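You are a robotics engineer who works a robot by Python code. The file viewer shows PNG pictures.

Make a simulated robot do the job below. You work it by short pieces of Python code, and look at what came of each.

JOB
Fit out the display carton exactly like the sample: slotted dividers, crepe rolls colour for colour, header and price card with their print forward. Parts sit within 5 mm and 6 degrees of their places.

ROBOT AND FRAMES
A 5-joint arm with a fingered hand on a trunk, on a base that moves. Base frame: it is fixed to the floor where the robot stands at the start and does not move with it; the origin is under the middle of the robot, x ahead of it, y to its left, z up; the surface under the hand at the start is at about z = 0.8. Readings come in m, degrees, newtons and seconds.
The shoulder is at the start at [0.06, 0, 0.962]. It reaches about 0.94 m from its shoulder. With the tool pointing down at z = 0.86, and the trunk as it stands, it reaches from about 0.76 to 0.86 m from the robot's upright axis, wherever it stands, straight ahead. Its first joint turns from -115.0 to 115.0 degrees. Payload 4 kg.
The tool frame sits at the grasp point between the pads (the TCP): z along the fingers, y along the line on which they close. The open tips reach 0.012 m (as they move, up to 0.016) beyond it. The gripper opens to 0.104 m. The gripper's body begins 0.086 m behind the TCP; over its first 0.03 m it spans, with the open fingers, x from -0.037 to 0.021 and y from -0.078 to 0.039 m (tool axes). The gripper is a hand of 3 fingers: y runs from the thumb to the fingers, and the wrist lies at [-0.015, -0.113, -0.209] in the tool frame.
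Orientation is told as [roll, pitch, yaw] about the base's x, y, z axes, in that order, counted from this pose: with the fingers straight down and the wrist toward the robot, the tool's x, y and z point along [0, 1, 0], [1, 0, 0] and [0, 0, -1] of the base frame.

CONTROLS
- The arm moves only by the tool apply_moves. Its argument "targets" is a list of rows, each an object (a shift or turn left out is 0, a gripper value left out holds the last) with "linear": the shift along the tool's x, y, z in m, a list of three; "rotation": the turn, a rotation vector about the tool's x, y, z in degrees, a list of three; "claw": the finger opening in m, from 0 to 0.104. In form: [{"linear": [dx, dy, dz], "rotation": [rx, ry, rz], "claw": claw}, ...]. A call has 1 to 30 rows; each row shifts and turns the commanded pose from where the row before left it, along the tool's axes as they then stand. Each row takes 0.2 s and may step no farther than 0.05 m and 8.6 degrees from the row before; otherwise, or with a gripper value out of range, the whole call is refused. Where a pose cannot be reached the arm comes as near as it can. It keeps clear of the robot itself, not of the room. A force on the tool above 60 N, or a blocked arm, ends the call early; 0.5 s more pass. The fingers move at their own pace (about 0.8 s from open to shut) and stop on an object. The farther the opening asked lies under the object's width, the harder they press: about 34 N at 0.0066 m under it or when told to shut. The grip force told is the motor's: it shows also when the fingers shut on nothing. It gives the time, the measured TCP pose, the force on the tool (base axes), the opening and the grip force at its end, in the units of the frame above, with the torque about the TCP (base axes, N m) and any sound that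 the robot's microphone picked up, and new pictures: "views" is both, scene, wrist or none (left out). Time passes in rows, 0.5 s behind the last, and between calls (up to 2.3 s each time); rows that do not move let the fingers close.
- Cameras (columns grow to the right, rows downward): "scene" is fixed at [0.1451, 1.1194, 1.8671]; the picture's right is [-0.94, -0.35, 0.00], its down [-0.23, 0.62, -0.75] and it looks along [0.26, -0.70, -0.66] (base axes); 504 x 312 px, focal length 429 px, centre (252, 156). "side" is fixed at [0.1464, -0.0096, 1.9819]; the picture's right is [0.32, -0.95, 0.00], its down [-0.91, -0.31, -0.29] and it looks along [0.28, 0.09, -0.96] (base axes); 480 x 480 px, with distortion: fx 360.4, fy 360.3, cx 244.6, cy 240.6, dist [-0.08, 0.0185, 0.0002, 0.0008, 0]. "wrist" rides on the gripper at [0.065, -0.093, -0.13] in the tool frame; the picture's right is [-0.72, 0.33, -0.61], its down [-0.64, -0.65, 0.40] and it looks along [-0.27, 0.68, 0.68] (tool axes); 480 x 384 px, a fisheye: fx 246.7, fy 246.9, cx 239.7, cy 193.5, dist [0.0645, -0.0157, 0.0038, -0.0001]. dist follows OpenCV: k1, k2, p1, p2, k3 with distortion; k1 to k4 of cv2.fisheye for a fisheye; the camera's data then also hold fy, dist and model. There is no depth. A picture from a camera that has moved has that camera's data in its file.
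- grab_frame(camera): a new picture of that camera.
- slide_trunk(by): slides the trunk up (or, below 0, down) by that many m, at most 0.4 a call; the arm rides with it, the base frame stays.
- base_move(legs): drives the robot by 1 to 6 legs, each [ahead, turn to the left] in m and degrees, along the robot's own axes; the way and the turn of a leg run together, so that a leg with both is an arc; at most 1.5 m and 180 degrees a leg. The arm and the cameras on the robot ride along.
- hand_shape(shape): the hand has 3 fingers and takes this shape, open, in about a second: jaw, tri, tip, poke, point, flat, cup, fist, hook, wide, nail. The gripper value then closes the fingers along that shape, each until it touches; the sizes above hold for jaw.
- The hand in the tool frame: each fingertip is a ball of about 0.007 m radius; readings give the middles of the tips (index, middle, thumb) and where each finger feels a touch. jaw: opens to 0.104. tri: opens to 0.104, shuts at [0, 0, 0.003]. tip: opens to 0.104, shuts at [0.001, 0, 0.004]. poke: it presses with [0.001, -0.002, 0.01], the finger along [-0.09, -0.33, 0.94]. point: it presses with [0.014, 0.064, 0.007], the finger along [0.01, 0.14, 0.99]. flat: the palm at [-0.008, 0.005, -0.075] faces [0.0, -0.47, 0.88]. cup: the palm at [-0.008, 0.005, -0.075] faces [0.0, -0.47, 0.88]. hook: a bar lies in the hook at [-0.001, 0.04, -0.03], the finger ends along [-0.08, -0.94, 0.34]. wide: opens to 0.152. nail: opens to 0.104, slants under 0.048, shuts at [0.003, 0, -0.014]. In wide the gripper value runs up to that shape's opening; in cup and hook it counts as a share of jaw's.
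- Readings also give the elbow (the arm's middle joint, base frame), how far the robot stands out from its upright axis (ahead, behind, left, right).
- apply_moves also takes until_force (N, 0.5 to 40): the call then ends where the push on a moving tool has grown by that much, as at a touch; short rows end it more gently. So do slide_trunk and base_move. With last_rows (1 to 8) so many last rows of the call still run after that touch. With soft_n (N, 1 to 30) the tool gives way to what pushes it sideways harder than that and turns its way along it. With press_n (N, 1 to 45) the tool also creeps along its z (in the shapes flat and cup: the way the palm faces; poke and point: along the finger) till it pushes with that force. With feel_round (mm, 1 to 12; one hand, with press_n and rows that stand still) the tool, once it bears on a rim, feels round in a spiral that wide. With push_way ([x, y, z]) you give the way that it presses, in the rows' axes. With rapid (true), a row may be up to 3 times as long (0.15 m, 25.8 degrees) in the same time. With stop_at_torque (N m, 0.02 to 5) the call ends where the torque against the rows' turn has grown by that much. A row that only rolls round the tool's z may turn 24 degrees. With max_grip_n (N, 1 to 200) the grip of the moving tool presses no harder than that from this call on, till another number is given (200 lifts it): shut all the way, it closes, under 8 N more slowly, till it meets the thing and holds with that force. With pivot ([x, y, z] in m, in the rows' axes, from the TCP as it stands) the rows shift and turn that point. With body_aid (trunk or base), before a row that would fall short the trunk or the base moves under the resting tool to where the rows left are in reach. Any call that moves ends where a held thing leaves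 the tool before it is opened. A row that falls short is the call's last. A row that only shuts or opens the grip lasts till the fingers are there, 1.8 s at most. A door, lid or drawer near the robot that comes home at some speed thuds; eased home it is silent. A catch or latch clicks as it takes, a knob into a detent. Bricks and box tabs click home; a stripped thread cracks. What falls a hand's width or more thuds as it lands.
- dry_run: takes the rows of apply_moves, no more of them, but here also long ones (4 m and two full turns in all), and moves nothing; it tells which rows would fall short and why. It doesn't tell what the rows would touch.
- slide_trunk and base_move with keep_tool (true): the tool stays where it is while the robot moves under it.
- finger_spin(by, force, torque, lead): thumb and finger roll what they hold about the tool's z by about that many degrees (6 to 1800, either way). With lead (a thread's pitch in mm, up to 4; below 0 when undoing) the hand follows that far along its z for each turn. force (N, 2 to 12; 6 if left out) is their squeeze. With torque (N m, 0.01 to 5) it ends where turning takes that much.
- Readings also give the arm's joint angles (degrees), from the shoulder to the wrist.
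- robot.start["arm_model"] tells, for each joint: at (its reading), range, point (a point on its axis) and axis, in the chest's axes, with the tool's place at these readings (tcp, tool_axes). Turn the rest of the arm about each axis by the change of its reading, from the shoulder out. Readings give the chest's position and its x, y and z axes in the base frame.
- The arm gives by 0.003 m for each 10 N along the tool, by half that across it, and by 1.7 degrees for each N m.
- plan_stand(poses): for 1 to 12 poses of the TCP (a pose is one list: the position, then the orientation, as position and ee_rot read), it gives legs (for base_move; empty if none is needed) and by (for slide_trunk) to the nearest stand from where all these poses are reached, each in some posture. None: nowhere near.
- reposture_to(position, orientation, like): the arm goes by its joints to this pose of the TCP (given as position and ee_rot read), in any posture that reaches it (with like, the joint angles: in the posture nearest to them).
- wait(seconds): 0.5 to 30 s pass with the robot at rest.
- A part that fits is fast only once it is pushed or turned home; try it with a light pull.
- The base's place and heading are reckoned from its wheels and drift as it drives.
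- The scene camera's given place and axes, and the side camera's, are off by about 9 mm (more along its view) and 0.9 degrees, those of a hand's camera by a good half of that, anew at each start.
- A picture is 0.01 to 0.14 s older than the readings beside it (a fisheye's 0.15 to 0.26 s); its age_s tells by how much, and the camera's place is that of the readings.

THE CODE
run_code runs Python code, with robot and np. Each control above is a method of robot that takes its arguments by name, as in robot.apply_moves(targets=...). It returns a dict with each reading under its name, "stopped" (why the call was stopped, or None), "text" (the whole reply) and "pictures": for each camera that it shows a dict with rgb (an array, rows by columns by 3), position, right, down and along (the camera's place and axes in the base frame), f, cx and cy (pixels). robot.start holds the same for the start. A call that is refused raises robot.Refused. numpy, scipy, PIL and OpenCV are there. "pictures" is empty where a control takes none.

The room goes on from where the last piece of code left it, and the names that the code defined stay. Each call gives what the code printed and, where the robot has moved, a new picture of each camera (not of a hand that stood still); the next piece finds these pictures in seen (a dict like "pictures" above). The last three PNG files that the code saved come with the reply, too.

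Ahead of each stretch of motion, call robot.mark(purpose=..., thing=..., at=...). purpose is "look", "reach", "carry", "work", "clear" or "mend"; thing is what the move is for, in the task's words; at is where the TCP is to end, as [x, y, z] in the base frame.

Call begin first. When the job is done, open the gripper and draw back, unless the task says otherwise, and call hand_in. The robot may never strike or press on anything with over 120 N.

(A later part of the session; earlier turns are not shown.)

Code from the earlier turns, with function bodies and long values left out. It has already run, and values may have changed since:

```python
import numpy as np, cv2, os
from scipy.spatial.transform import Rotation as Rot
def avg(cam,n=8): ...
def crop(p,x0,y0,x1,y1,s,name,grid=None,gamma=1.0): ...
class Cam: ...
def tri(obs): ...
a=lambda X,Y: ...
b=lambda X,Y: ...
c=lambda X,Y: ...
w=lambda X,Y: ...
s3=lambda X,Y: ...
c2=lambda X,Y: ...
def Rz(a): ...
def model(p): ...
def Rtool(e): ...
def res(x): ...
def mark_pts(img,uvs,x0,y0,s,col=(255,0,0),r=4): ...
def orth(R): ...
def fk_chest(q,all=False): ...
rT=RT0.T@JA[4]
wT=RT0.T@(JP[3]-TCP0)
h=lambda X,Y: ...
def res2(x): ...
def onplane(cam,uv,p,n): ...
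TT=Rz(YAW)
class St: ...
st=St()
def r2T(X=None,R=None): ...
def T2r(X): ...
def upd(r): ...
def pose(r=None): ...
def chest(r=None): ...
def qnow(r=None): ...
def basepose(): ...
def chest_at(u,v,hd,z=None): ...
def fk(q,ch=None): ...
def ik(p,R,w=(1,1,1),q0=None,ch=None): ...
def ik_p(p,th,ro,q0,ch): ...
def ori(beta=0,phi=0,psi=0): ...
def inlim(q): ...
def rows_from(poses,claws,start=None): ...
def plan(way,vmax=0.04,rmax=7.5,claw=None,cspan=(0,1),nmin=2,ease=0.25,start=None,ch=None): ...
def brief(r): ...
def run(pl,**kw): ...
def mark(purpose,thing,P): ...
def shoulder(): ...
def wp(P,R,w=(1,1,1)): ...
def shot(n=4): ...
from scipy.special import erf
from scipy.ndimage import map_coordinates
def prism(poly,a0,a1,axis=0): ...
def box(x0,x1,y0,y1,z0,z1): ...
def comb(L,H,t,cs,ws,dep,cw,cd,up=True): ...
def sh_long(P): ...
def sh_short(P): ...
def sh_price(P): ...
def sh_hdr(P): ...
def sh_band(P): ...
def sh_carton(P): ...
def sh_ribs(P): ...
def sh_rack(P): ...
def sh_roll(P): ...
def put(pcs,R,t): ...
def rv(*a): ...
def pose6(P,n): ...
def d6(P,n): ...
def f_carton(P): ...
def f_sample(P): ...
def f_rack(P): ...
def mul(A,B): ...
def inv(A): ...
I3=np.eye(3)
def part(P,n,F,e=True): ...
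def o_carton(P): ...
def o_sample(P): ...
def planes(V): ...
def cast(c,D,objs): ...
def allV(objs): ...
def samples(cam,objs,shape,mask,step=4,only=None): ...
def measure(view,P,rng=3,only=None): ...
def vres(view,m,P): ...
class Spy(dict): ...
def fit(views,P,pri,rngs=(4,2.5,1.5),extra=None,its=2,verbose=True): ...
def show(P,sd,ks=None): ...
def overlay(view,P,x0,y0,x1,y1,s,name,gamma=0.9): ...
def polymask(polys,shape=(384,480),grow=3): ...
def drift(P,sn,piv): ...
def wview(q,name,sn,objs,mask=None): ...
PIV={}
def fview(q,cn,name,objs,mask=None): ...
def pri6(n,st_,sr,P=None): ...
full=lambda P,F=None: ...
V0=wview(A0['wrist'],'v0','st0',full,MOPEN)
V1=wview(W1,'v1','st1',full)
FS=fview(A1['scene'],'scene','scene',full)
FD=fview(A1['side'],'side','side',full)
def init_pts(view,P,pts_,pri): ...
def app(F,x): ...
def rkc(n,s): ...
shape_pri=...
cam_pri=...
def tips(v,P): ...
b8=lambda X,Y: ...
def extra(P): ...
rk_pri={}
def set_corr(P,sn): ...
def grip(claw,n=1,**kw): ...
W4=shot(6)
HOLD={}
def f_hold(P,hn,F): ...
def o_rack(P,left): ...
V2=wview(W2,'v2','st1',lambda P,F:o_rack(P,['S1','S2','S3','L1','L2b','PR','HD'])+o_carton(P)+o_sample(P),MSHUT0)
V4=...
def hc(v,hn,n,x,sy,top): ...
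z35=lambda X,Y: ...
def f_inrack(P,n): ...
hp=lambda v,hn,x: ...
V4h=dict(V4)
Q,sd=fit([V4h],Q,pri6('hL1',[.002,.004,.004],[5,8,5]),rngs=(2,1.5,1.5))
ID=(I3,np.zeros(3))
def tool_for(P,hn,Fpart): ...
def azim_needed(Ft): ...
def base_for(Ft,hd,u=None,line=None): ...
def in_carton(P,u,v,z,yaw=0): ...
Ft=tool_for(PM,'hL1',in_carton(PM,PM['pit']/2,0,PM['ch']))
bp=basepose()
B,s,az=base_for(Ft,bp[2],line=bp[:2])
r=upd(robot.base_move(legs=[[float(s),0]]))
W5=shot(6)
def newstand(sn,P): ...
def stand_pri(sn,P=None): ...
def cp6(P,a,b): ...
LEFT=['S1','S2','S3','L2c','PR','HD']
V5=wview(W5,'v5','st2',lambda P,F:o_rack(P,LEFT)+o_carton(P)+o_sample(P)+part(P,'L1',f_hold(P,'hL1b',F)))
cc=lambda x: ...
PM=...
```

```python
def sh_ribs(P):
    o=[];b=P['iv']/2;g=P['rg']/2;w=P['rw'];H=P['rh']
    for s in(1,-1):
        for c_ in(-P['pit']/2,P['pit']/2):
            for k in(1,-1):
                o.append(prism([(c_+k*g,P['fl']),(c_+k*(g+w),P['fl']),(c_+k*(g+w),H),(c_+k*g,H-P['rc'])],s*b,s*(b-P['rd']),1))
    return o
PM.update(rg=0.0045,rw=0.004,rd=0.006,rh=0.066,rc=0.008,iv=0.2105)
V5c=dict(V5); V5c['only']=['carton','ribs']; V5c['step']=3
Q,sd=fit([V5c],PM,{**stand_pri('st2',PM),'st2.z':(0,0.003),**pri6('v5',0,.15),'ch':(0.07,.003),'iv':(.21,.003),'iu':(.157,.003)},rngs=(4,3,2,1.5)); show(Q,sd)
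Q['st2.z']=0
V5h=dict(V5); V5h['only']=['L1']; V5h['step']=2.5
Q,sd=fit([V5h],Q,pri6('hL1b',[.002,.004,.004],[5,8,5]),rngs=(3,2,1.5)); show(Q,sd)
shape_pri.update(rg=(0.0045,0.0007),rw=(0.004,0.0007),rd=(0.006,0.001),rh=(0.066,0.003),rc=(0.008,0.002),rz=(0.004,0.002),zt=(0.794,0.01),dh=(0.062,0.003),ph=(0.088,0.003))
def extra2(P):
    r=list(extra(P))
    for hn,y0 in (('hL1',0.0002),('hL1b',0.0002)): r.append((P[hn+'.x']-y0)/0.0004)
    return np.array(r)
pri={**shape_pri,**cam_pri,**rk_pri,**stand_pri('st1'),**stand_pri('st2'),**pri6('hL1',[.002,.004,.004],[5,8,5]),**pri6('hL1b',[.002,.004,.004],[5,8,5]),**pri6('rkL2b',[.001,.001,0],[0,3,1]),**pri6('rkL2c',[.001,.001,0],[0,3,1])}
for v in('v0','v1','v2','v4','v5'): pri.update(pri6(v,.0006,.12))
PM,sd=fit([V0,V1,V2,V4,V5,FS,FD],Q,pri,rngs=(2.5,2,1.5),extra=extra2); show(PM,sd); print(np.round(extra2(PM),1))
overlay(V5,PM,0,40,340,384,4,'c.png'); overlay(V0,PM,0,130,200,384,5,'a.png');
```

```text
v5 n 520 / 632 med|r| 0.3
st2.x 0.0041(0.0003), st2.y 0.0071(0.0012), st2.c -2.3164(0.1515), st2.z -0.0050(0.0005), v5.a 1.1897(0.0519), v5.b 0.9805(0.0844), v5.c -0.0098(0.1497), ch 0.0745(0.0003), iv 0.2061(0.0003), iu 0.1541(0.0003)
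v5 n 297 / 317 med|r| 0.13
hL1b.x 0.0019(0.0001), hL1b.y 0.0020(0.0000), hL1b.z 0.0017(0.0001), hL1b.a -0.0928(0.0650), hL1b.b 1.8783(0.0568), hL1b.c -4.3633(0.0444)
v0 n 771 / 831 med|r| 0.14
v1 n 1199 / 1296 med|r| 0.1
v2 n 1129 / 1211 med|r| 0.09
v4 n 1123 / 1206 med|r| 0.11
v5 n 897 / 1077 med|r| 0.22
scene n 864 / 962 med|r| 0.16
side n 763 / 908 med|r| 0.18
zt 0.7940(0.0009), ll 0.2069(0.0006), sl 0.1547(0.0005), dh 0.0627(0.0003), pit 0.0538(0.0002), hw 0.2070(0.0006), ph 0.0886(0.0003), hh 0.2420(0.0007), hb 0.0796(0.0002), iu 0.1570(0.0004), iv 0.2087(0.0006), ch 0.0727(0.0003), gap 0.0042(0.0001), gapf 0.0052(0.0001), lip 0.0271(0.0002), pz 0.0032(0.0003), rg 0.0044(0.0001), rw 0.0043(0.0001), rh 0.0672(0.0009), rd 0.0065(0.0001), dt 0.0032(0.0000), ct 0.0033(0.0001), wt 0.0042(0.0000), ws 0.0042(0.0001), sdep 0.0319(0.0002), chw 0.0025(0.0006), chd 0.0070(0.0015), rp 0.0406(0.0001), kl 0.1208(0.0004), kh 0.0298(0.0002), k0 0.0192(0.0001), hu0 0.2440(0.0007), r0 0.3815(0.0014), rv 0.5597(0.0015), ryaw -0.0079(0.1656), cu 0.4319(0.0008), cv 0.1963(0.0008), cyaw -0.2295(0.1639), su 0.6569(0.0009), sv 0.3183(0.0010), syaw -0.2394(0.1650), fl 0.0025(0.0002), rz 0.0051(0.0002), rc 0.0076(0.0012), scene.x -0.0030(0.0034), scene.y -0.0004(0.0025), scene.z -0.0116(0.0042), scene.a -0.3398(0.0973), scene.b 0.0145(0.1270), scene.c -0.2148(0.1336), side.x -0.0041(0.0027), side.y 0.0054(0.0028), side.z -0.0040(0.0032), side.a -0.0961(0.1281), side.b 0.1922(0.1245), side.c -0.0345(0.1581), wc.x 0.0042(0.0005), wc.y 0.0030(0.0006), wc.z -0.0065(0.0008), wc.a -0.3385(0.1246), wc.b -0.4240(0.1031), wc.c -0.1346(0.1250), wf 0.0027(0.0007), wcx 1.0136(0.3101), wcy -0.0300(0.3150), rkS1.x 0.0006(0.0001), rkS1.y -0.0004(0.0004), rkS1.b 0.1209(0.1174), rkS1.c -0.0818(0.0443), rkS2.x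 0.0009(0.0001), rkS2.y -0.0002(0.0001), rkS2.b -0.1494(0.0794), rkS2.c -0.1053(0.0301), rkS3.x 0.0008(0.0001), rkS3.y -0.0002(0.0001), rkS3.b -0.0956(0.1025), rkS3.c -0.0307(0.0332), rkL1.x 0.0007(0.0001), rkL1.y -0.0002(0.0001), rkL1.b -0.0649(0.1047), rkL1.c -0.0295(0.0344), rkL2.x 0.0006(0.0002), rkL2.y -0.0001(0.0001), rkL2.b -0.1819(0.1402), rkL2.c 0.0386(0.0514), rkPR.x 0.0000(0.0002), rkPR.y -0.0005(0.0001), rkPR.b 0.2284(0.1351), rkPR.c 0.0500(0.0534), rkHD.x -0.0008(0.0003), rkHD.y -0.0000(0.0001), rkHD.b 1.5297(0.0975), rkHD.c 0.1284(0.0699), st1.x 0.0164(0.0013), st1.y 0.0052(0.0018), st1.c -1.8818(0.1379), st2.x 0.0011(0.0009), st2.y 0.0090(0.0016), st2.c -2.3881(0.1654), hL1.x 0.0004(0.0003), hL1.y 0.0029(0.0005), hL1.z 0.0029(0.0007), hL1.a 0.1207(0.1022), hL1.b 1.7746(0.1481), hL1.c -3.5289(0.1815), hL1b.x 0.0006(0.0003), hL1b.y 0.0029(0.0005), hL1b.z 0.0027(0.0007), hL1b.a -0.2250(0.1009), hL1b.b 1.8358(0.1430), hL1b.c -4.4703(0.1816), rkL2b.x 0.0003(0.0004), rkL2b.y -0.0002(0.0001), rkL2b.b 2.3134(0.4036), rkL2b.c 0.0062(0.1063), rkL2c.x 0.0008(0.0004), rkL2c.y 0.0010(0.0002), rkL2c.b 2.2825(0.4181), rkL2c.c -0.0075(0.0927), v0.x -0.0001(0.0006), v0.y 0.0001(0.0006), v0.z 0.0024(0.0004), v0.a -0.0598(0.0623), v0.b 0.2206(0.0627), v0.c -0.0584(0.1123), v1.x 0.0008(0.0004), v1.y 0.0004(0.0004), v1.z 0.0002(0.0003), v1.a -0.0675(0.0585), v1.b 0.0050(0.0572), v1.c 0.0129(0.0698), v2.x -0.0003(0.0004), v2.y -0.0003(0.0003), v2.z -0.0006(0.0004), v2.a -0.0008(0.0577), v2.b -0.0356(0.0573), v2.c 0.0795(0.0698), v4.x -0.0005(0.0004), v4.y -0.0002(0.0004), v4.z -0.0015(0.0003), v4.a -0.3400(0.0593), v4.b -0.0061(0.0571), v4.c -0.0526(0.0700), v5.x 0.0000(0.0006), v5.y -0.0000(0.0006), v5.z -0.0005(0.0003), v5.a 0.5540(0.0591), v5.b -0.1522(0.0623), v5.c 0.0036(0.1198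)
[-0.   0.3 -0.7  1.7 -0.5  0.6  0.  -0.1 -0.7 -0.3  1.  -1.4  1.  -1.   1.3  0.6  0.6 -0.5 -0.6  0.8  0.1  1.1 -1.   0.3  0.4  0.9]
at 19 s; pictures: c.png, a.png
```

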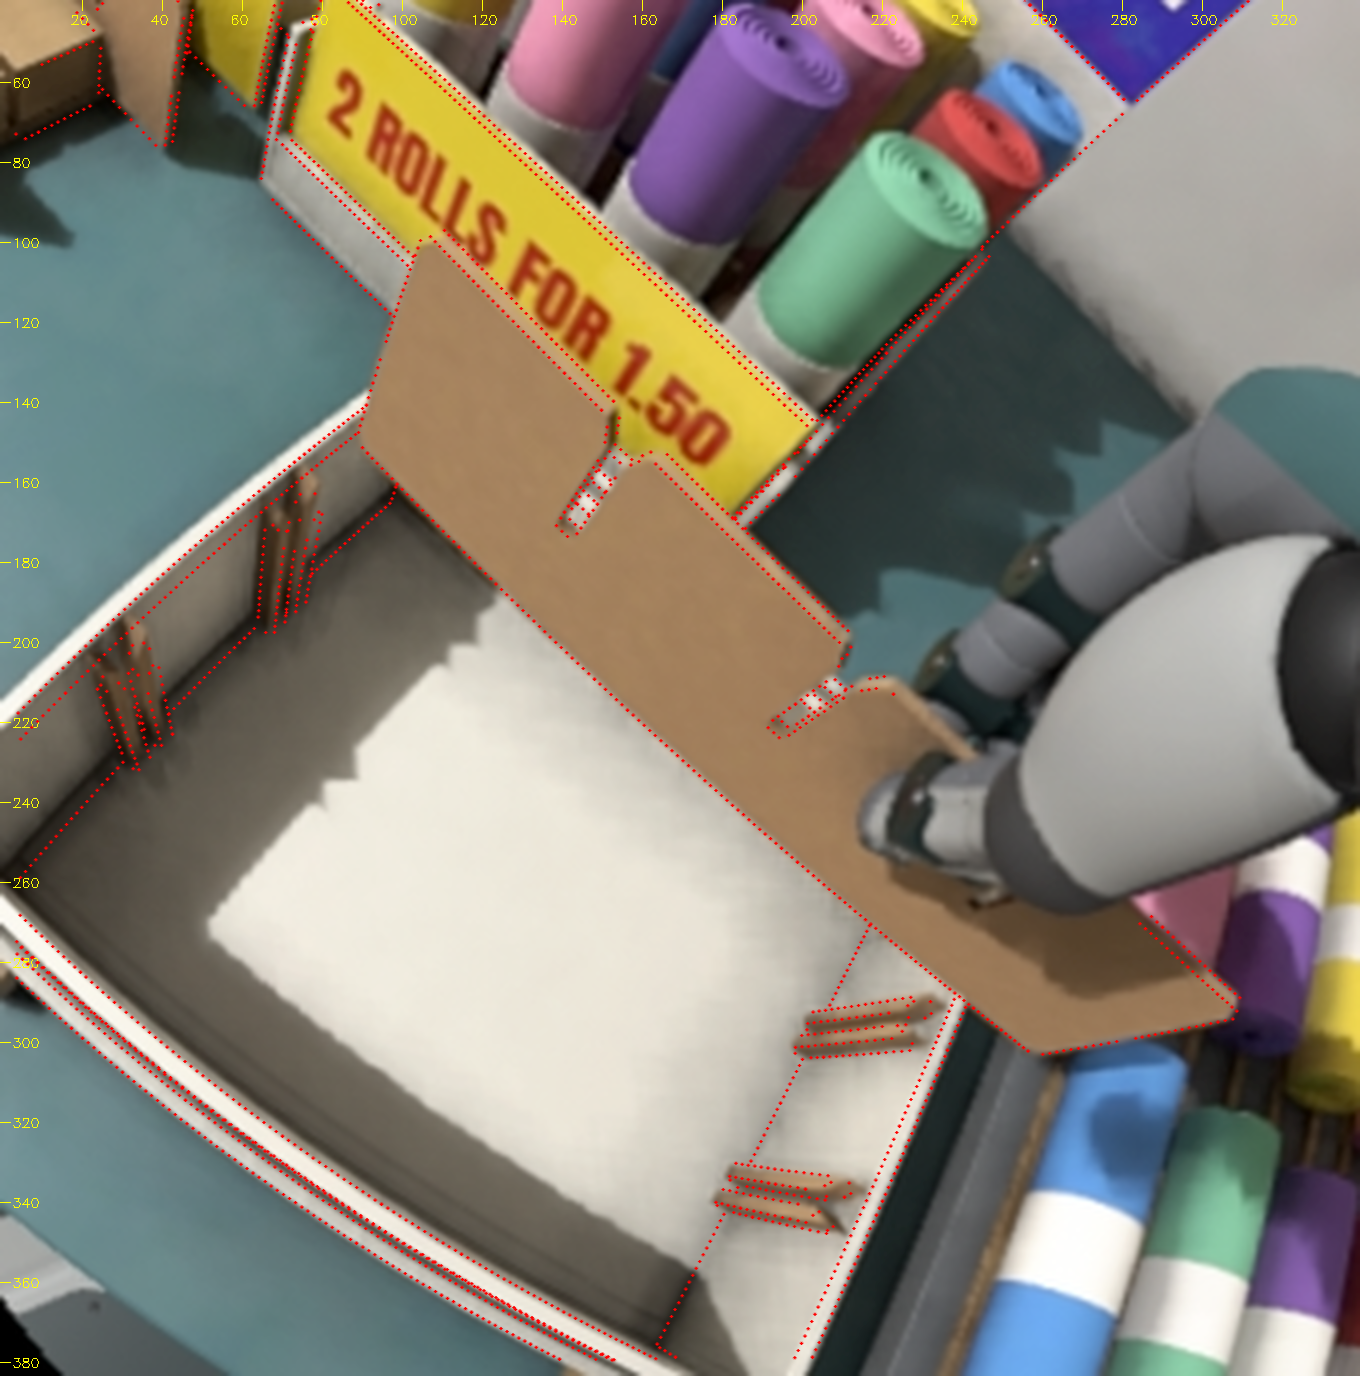

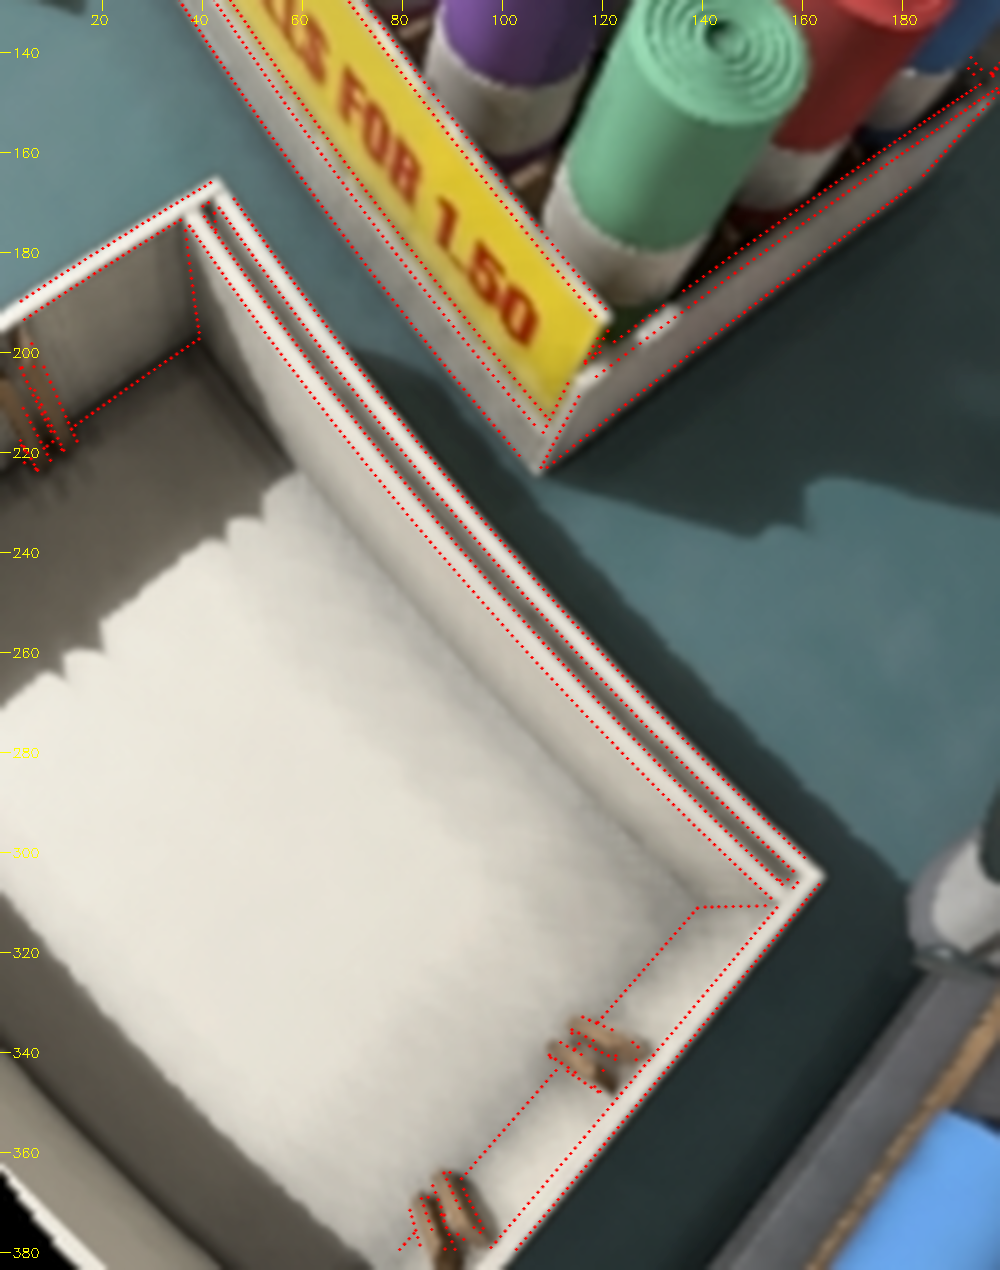

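```python
def cast(c,D,objs,want=False):
    tb=np.full(len(D),np.inf); ID=np.zeros(len(D),int); ids={}
    for name,pcs,e in objs:
        for V in pcs:
            m=V.mean(0)-c; rad=np.linalg.norm(V-V.mean(0),axis=1).max(); pr=D@m; k=np.nonzero((m@m-pr**2<rad**2)&(pr>-rad))[0]
            if not len(k): continue
            N,d=planes(V); den=D[k]@N.T; t=(d-N@c)/np.where(np.abs(den)<1e-12,1e-12,den)
            tin=np.where(den<0,t,-np.inf); f=tin.argmax(1); t0=tin.max(1); t1=np.where(den>=0,t,np.inf).min(1)
            ok=(t0<=t1)&(t0>0)&(t0<tb[k]-1e-7)
            rim=name in('carton','smp') and np.ptp(V[:,2])>0.05
            fid=np.array([ids.setdefault((name,)+(tuple(np.round(n_*4).astype(int)) if len(V)<30 else (round(abs(n_@N[-1])),))+(('rim',) if rim and n_[2]>0.9 else ()),len(ids)+1) for n_ in N])
            tb[k[ok]]=t0[ok]; ID[k[ok]]=fid[f[ok]]
    if want:
        br=np.zeros(len(ids)+1)
        for k,v in ids.items():
            if k[-1]=='rim' and k[0]=='carton': br[v]=1
        return tb,ID,br
    return tb,ID
def measure(view,P,rng=3,only=None):
    cam=view['cam'](P); objs=view['objs'](P); img=view['img']; sig=view.get('sig',0.85); W=view.get('W',4.0)
    i,j,f,uv,nr,own=samples(cam,objs,img.shape,view.get('mask'),view.get('step',4),only or view.get('only'))
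    n=len(uv); sf=np.arange(-W-2,W+2.01,0.125); _,ID,br=cast(cam.c,cam.ray((uv[:,None]+sf[None,:,None]*nr[:,None]).reshape(-1,2)),objs,True); ID=ID.reshape(n,-1)
    s=np.arange(-W,W+.01,0.5); ds=np.arange(-rng,rng+.01,0.25); sa=np.arange(-W-rng,W+rng+.01,0.25); tg=np.c_[nr[:,1],-nr[:,0]]
    prof=np.zeros((n,len(sa),3))
    for o in(-1.2,0,1.2):
        q=uv[:,None]+sa[None,:,None]*nr[:,None]+o*tg[:,None]-0.5
        for c_ in range(3): prof[:,:,c_]+=map_coordinates(img[:,:,c_],[q[...,1],q[...,0]],order=1,mode='nearest')/3
    idx=np.arange(len(ds))[:,None]+2*np.arange(len(s))[None]; dl=np.zeros(n); wt=np.zeros(n)
    for k in range(n):
        ch_=ID[k,1:]!=ID[k,:-1]; b=(sf[1:]+sf[:-1])[ch_]/2; pol=(br[ID[k,1:]]-br[ID[k,:-1]])[ch_]; pol=pol[np.abs(b)<W+1]; b=b[np.abs(b)<W+1]
        if len(b)==0 or len(b)>5: continue
        me=np.abs(b).argmin(); b=b-b[me]
        B=np.c_[np.ones(len(s)),0.5*erf((s[:,None]-b)/(sig*1.414))]
        Y=prof[k][idx]; lam=np.eye(B.shape[1])*0.004; lam[0,0]=0; H=np.linalg.solve(B.T@B+lam,B.T); A=np.einsum('bs,dsc->dbc',H,Y)
        E=((Y-np.einsum('sb,dbc->dsc',B,A))**2).sum((1,2))+0.004*(A[:,1:]**2).sum((1,2)); var=((Y-Y.mean(1,keepdims=True))**2).sum((1,2))
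        sc=(E+len(s)*6)/(var+len(s)*6)+0.02*(ds/max(rng,1))**2
        sc=sc+np.clip(-(A[:,1:,2]*pol*(np.abs(b)<W-0.5))-8,0,None).sum(1)/40
        m=sc.argmin()
        if m==0 or m==len(ds)-1: continue
        cu=sc[m-1]-2*sc[m]+sc[m+1]; amp=np.linalg.norm(A[m,1+me])
        if amp<12 or sc[m]>0.25: continue
        dl[k]=ds[m]+0.25*0.5*(sc[m-1]-sc[m+1])/max(cu,1e-9); wt[k]=1/np.sqrt(0.3**2+2.0*sc[m]+(6/amp)**2)
    ok=wt>0
    return dict(i=i[ok],j=j[ok],f=f[ok],uv=(uv+dl[:,None]*nr)[ok],nr=nr[ok],w=wt[ok]*view.get('w',1),own=own[ok],n=n)
Q=dict(PM); Q.update(wt=0.0033,iv=0.2115,gap=0.005,gapf=0.005,ch=0.072,iu=0.158)
for k in('.x','.y','.z','.a','.b','.c'): Q['v5'+k]=0
Q,sd=fit([V5c],Q,{**stand_pri('st2',PM),**pri6('v5',[0,0,.001],.15),'ch':(0.07,.003),'iv':(.21,.003),'iu':(.157,.003)},rngs=(6,4,3,2,1.5)); show(Q,sd)
overlay(V5,Q,0,120,260,384,5,'a.png');
PM,sd=fit([V0,V1,V2,V4,V5,FS,FD],Q,pri,rngs=(2.5,2,1.5),extra=extra2); show(PM,sd); print(np.round(extra2(PM),1))
overlay(V5,PM,0,40,340,384,4,'c.png');
```

```text
v5 n 666 / 703 med|r| 0.25
st2.x -0.0014(0.0003), st2.y 0.0042(0.0012), st2.c -2.0710(0.1509), v5.z 0.0054(0.0004), v5.a -0.7833(0.0440), v5.b -0.0086(0.0744), v5.c 0.0009(0.1497), ch 0.0674(0.0002), iv 0.2124(0.0003), iu 0.1606(0.0002)
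v0 n 803 / 847 med|r| 0.12
v1 n 1202 / 1271 med|r| 0.1
v2 n 1160 / 1221 med|r| 0.09
v4 n 1154 / 1233 med|r| 0.09
v5 n 1071 / 1123 med|r| 0.15
scene n 848 / 984 med|r| 0.14
side n 787 / 927 med|r| 0.16
zt 0.7947(0.0009), ll 0.2064(0.0006), sl 0.1539(0.0005), dh 0.0617(0.0002), pit 0.0536(0.0002), hw 0.2073(0.0006), ph 0.0877(0.0003), hh 0.2411(0.0007), hb 0.0795(0.0002), iu 0.1583(0.0004), iv 0.2121(0.0006), ch 0.0698(0.0002), gap 0.0049(0.0001), gapf 0.0052(0.0001), lip 0.0261(0.0002), pz 0.0040(0.0002), rg 0.0043(0.0001), rw 0.0040(0.0001), rh 0.0690(0.0006), rd 0.0073(0.0001), dt 0.0032(0.0000), ct 0.0033(0.0000), wt 0.0037(0.0000), ws 0.0042(0.0001), sdep 0.0315(0.0002), chw 0.0025(0.0006), chd 0.0070(0.0016), rp 0.0405(0.0001), kl 0.1206(0.0004), kh 0.0295(0.0002), k0 0.0190(0.0001), hu0 0.2442(0.0007), r0 0.3825(0.0014), rv 0.5603(0.0015), ryaw 0.0381(0.1651), cu 0.4334(0.0008), cv 0.1962(0.0008), cyaw 0.0025(0.1633), su 0.6580(0.0009), sv 0.3189(0.0010), syaw -0.1574(0.1644), fl 0.0045(0.0002), rz 0.0061(0.0002), rc 0.0071(0.0010), scene.x -0.0031(0.0034), scene.y -0.0002(0.0025), scene.z -0.0109(0.0042), scene.a -0.3303(0.0961), scene.b -0.0427(0.1269), scene.c -0.2162(0.1316), side.x -0.0082(0.0027), side.y 0.0048(0.0027), side.z -0.0078(0.0032), side.a -0.0669(0.1249), side.b 0.4203(0.1213), side.c -0.1319(0.1579), wc.x 0.0035(0.0005), wc.y 0.0045(0.0006), wc.z -0.0057(0.0008), wc.a -0.0713(0.1226), wc.b -0.2304(0.1006), wc.c -0.0796(0.1242), wf -0.0006(0.0007), wcx 0.7545(0.2845), wcy 0.5651(0.2856), rkS1.x 0.0007(0.0001), rkS1.y -0.0002(0.0004), rkS1.b 0.0616(0.1153), rkS1.c -0.0781(0.0434), rkS2.x 0.0006(0.0001), rkS2.y -0.0001(0.0001), rkS2.b -0.0761(0.0795), rkS2.c -0.0775(0.0294), rkS3.x 0.0005(0.0001), rkS3.y -0.0001(0.0001), rkS3.b -0.0890(0.1003), rkS3.c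 -0.0198(0.0326), rkL1.x 0.0002(0.0001), rkL1.y -0.0001(0.0001), rkL1.b 0.0339(0.1036), rkL1.c -0.0371(0.0336), rkL2.x 0.0003(0.0002), rkL2.y -0.0001(0.0001), rkL2.b -0.1609(0.1403), rkL2.c 0.0299(0.0509), rkPR.x -0.0002(0.0002), rkPR.y -0.0005(0.0001), rkPR.b 0.1422(0.1299), rkPR.c -0.0680(0.0506), rkHD.x -0.0007(0.0003), rkHD.y -0.0001(0.0001), rkHD.b 1.2566(0.0914), rkHD.c 0.1158(0.0661), st1.x 0.0170(0.0013), st1.y 0.0061(0.0018), st1.c -1.8914(0.1368), st2.x 0.0016(0.0009), st2.y 0.0036(0.0016), st2.c -1.9523(0.1652), hL1.x 0.0003(0.0003), hL1.y 0.0027(0.0005), hL1.z 0.0037(0.0007), hL1.a 0.1420(0.0998), hL1.b 1.8518(0.1459), hL1.c -3.4480(0.1814), hL1b.x 0.0005(0.0003), hL1b.y 0.0026(0.0005), hL1b.z 0.0036(0.0007), hL1b.a -0.0941(0.0954), hL1b.b 1.9622(0.1413), hL1b.c -4.3125(0.1802), rkL2b.x -0.0003(0.0004), rkL2b.y -0.0001(0.0001), rkL2b.b 2.6998(0.4124), rkL2b.c 0.0191(0.1072), rkL2c.x -0.0006(0.0004), rkL2c.y 0.0008(0.0002), rkL2c.b 3.6549(0.4157), rkL2c.c 0.0463(0.0981), v0.x -0.0002(0.0006), v0.y 0.0001(0.0006), v0.z 0.0012(0.0004), v0.a -0.0678(0.0609), v0.b 0.0709(0.0617), v0.c -0.0675(0.1123), v1.x 0.0008(0.0004), v1.y 0.0002(0.0004), v1.z -0.0004(0.0003), v1.a 0.0416(0.0580), v1.b 0.0630(0.0567), v1.c 0.0346(0.0697), v2.x -0.0002(0.0004), v2.y -0.0001(0.0003), v2.z -0.0013(0.0004), v2.a 0.2813(0.0569), v2.b -0.0129(0.0565), v2.c 0.0587(0.0697), v4.x -0.0006(0.0004), v4.y -0.0001(0.0004), v4.z -0.0016(0.0003), v4.a -0.1791(0.0588), v4.b 0.0106(0.0566), v4.c -0.0542(0.0698), v5.x 0.0000(0.0006), v5.y 0.0000(0.0006), v5.z 0.0021(0.0003), v5.a -0.0536(0.0573), v5.b -0.1008(0.0601), v5.c 0.0040(0.1198)
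[ 0.6 -0.1 -0.2  1.4  0.2  0.2 -0.2 -0.  -0.9 -0.2  1.  -1.4  0.8 -1.1  1.1  0.5  0.6 -0.7 -0.4  0.8  0.3  1.1 -0.9  0.3  0.3  0.7]
at 19 s; pictures: a.png, c.png
```

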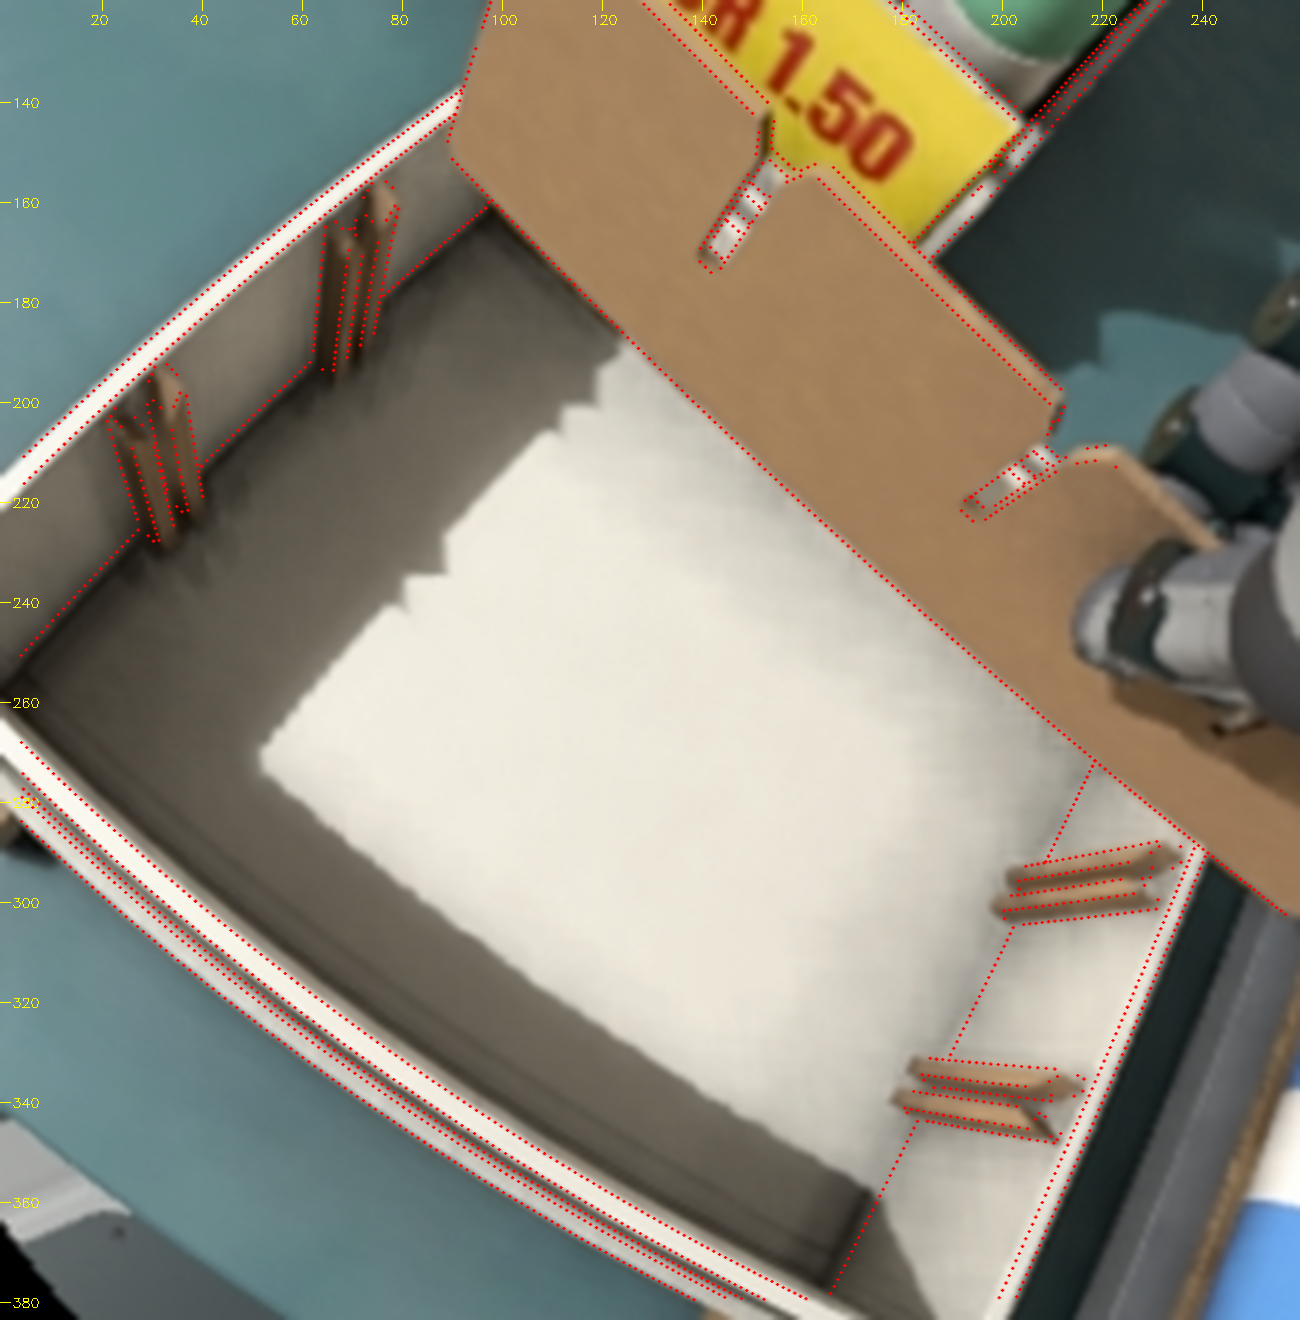

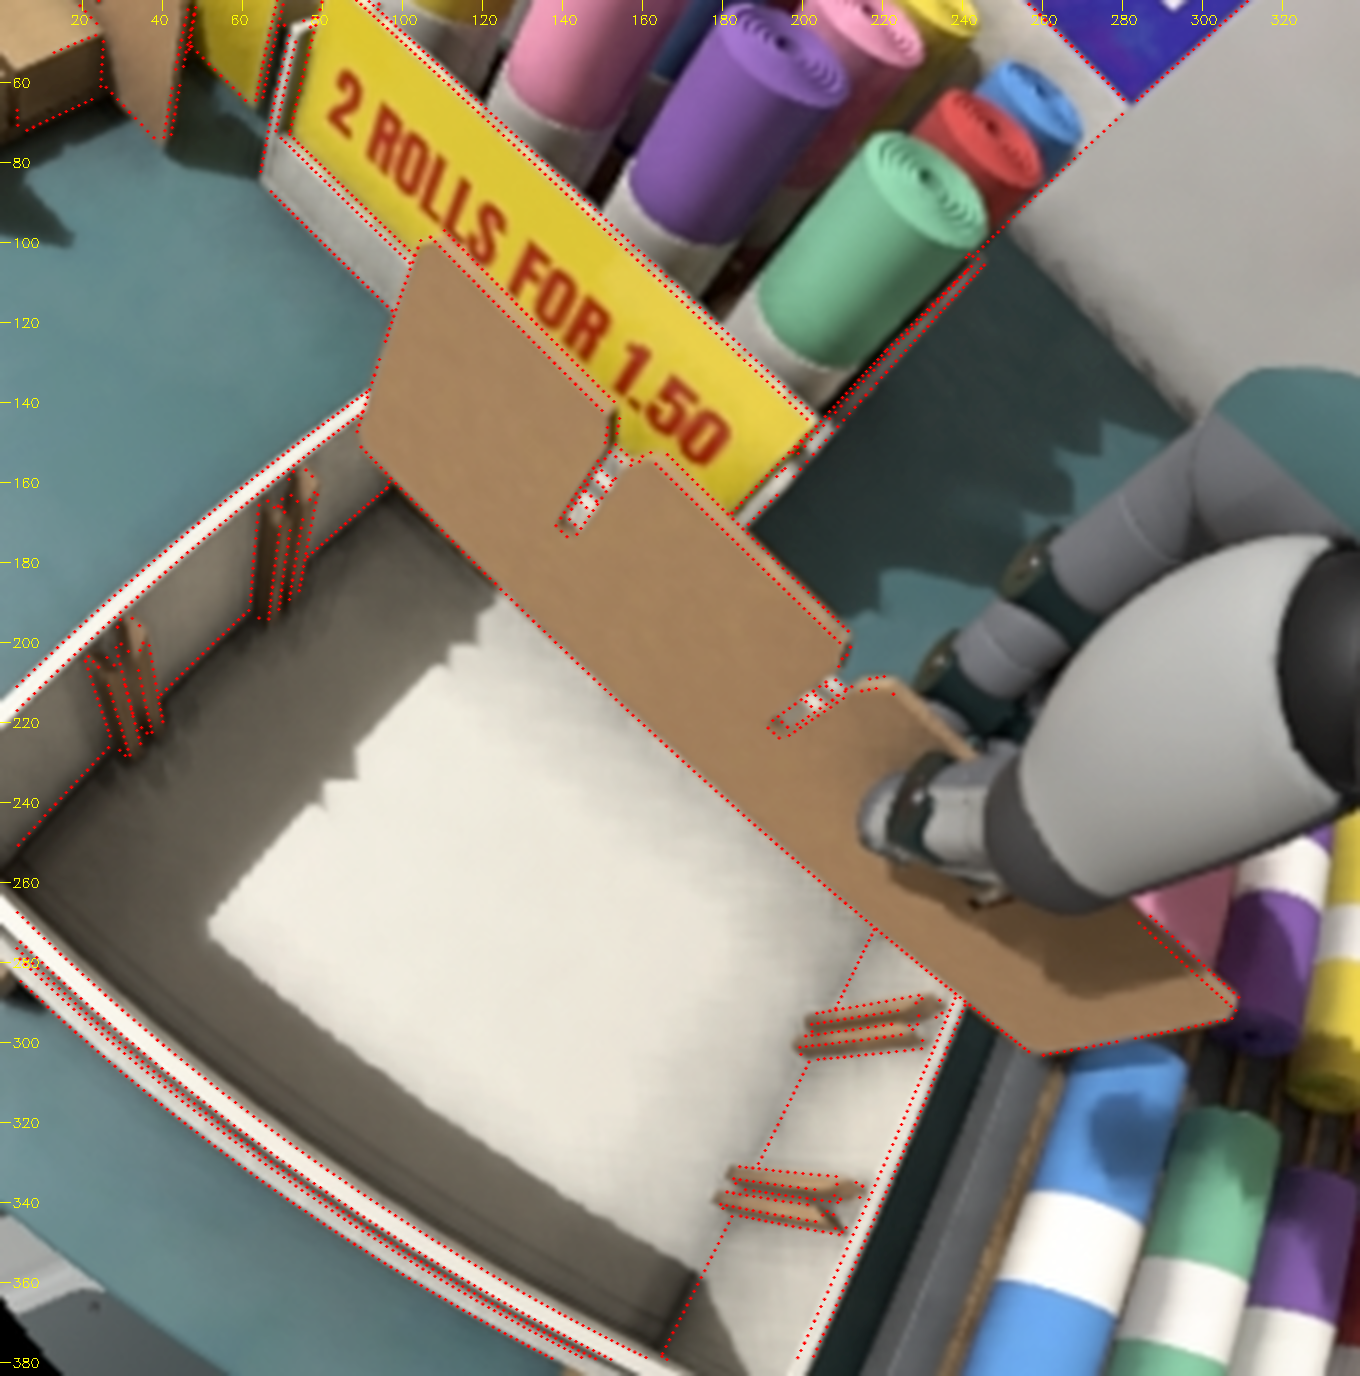

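```python
def sh_carton(P):
    a,b,t,H,g,gf=P['iu']/2,P['iv']/2,P['wt'],P['ch'],P['gap'],P['gapf']
    return [box(-a-2*t-gf,a+2*t+g,b,b+t,0,H),box(-a-2*t-gf,a+2*t+g,-b-t,-b,0,H),box(a,a+t,-b,b,0,H),box(a+t+g,a+2*t+g,-b,b,0,H),
            box(-a-t,-a,-b,b,0,H),box(-a-2*t-gf,-a-t-gf,-b,b,0,P['lip'])]
def sh_floor(P):
    a,b,t=P['iu']/2,P['iv']/2,P['wt']; return [box(-a-t-P['gapf']-.001,a+t+P['gap']+.001,-b-.001,b+.001,-.001,P['fl'])]
def o_carton(P):
    F=f_carton(P); return [('carton',put(sh_carton(P),*F),True),('ribs',put(sh_ribs(P),*F),True),('floor',put(sh_floor(P),*F),False)]
def rel(P,v,hn,F0=None):
    F=mul(inv(F0 or f_carton(P)),f_hold(P,hn,v['tool'](P))); return F[1]*1e3,np.degrees(Rot.from_matrix(F[0]).as_rotvec())
def sync(P,v):
    """make pose() agree with the fitted tool pose of this view (yaw and position)"""
    set_corr(P,v['sn']); Rf,pf=v['tool'](P); p_,R_=pose(v['r']); st.corr[[0,1,3]]+=pf-p_
    st.dR=Rf@R_.T
def hold_wp(P,hn,Fpart,w=(1,3,1),anchor=(0,0,0),pr=True):
    """waypoint that puts the part's anchor exactly in place and its turn as near as the arm allows"""
    Ft=tool_for(P,hn,Fpart); a_t=app(f_hold(P,hn,ID),anchor); X=app(Fpart,anchor); p=Ft[1]
    for i in range(3):
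        q,e,dp=ik(p,Ft[0],w); R=fk(q)[1]; p=X-R@a_t
    q,e,dp=ik(p,Ft[0],w)
    if pr: print('  wp',p,'turn err',e,'q',q,'' if inlim(q) else 'LIMIT')
    return p,q
sync(PM,V5); print(basepose(),rel(PM,V5,'hL1b'))
w1=hold_wp(PM,'hL1b',in_carton(PM,PM['pit']/2,0,PM['ch']+0.005),w=(1,3,1.1))
```

```text
[-0.0001  0.0794 91.3766] (array([ 27.4894, -11.8888,  99.0721]), array([-0.4217,  2.0927, -3.1418]))
  wp [0.4597 0.1729 0.9208] turn err [-1.0316 -0.0047 -0.6269] q [ 88.9649  -1.0999 126.2855  15.8996  -1.6399]
at 19 s; pictures: none, as the robot has not moved
```

```python
r=run(plan([w1],vmax=0.012,rmax=2,nmin=3))
W6=shot(6)
def held_view(W,name,sn,hn_old,hn,n,static,P,mask=None):
    HOLD[hn]=HOLD[hn_old]; cp6(P,hn_old,hn)
    return wview(W,name,sn,lambda P,F:static(P)+part(P,n,f_hold(P,hn,F)),mask)
def quick(v,P,hn,n,only,rngs=(3,2,1.5),more={}):
    vv=dict(v); vv['only']=only+([n,n+'b'] if hn else []); vv['step']=3
    pri={**pri6(v['name'],.0015,[.15,.15,.3]),**more}
    if hn: pri.update(pri6(hn,[.001,.002,.002],[2,3,3],P))
    P,sd=fit([vv],P,pri,rngs=rngs); show(P,sd); return P
V6=held_view(W6,'v6','st2','hL1b','hL1c','L1',lambda P:o_rack(P,LEFT)+o_carton(P)+o_sample(P),PM)
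PM=quick(V6,PM,'hL1c','L1',['carton','ribs','smp','sPR'])
print(rel(PM,V6,'hL1c'),PM['pit']/2,PM['ch'])
overlay(V6,PM,0,60,340,384,4,'c.png'); crop(W6,50,110,140,200,10,'a.png',10,0.8); crop(W6,205,265,295,335,12,'b.png',10,0.8)
```

```text
t 19.9 stop None P [0.46   0.1725 0.9205] F [-0.8332 -0.4537 -0.1   ] grip 0.0001 19.9 q [ 88.9  -0.7 126.   15.7  -1.7]
   touch [[0.0069, 0.0026, 0.0025], [-0.0106, 0.0008, 0.0036], [-0.0001, -0.0003, 0.0028]]
   joints allow a turn about the tool's z of [0.0, 0.0]
   err mm [ 0.2776 -0.3947 -0.3614] deg [-0.0832 -0.1095  0.056 ] rows 4
v6 n 1174 / 1244 med|r| 0.15
v6.x -0.0017(0.0001), v6.y 0.0007(0.0000), v6.z 0.0020(0.0000), v6.a 0.0236(0.0288), v6.b 0.0750(0.0307), v6.c 0.0867(0.0126), hL1c.x 0.0003(0.0001), hL1c.y 0.0027(0.0001), hL1c.z 0.0038(0.0001), hL1c.a -0.1969(0.0695), hL1c.b 1.8443(0.0671), hL1c.c -4.4329(0.0457)
(array([28.0025, -2.1359, 74.8025]), array([-1.1348, -0.2088, -0.7774])) 0.026795206831732237 0.06977934280515477
at 20 s; pictures: scene, wrist, side, c.png, a.png, b.png
```

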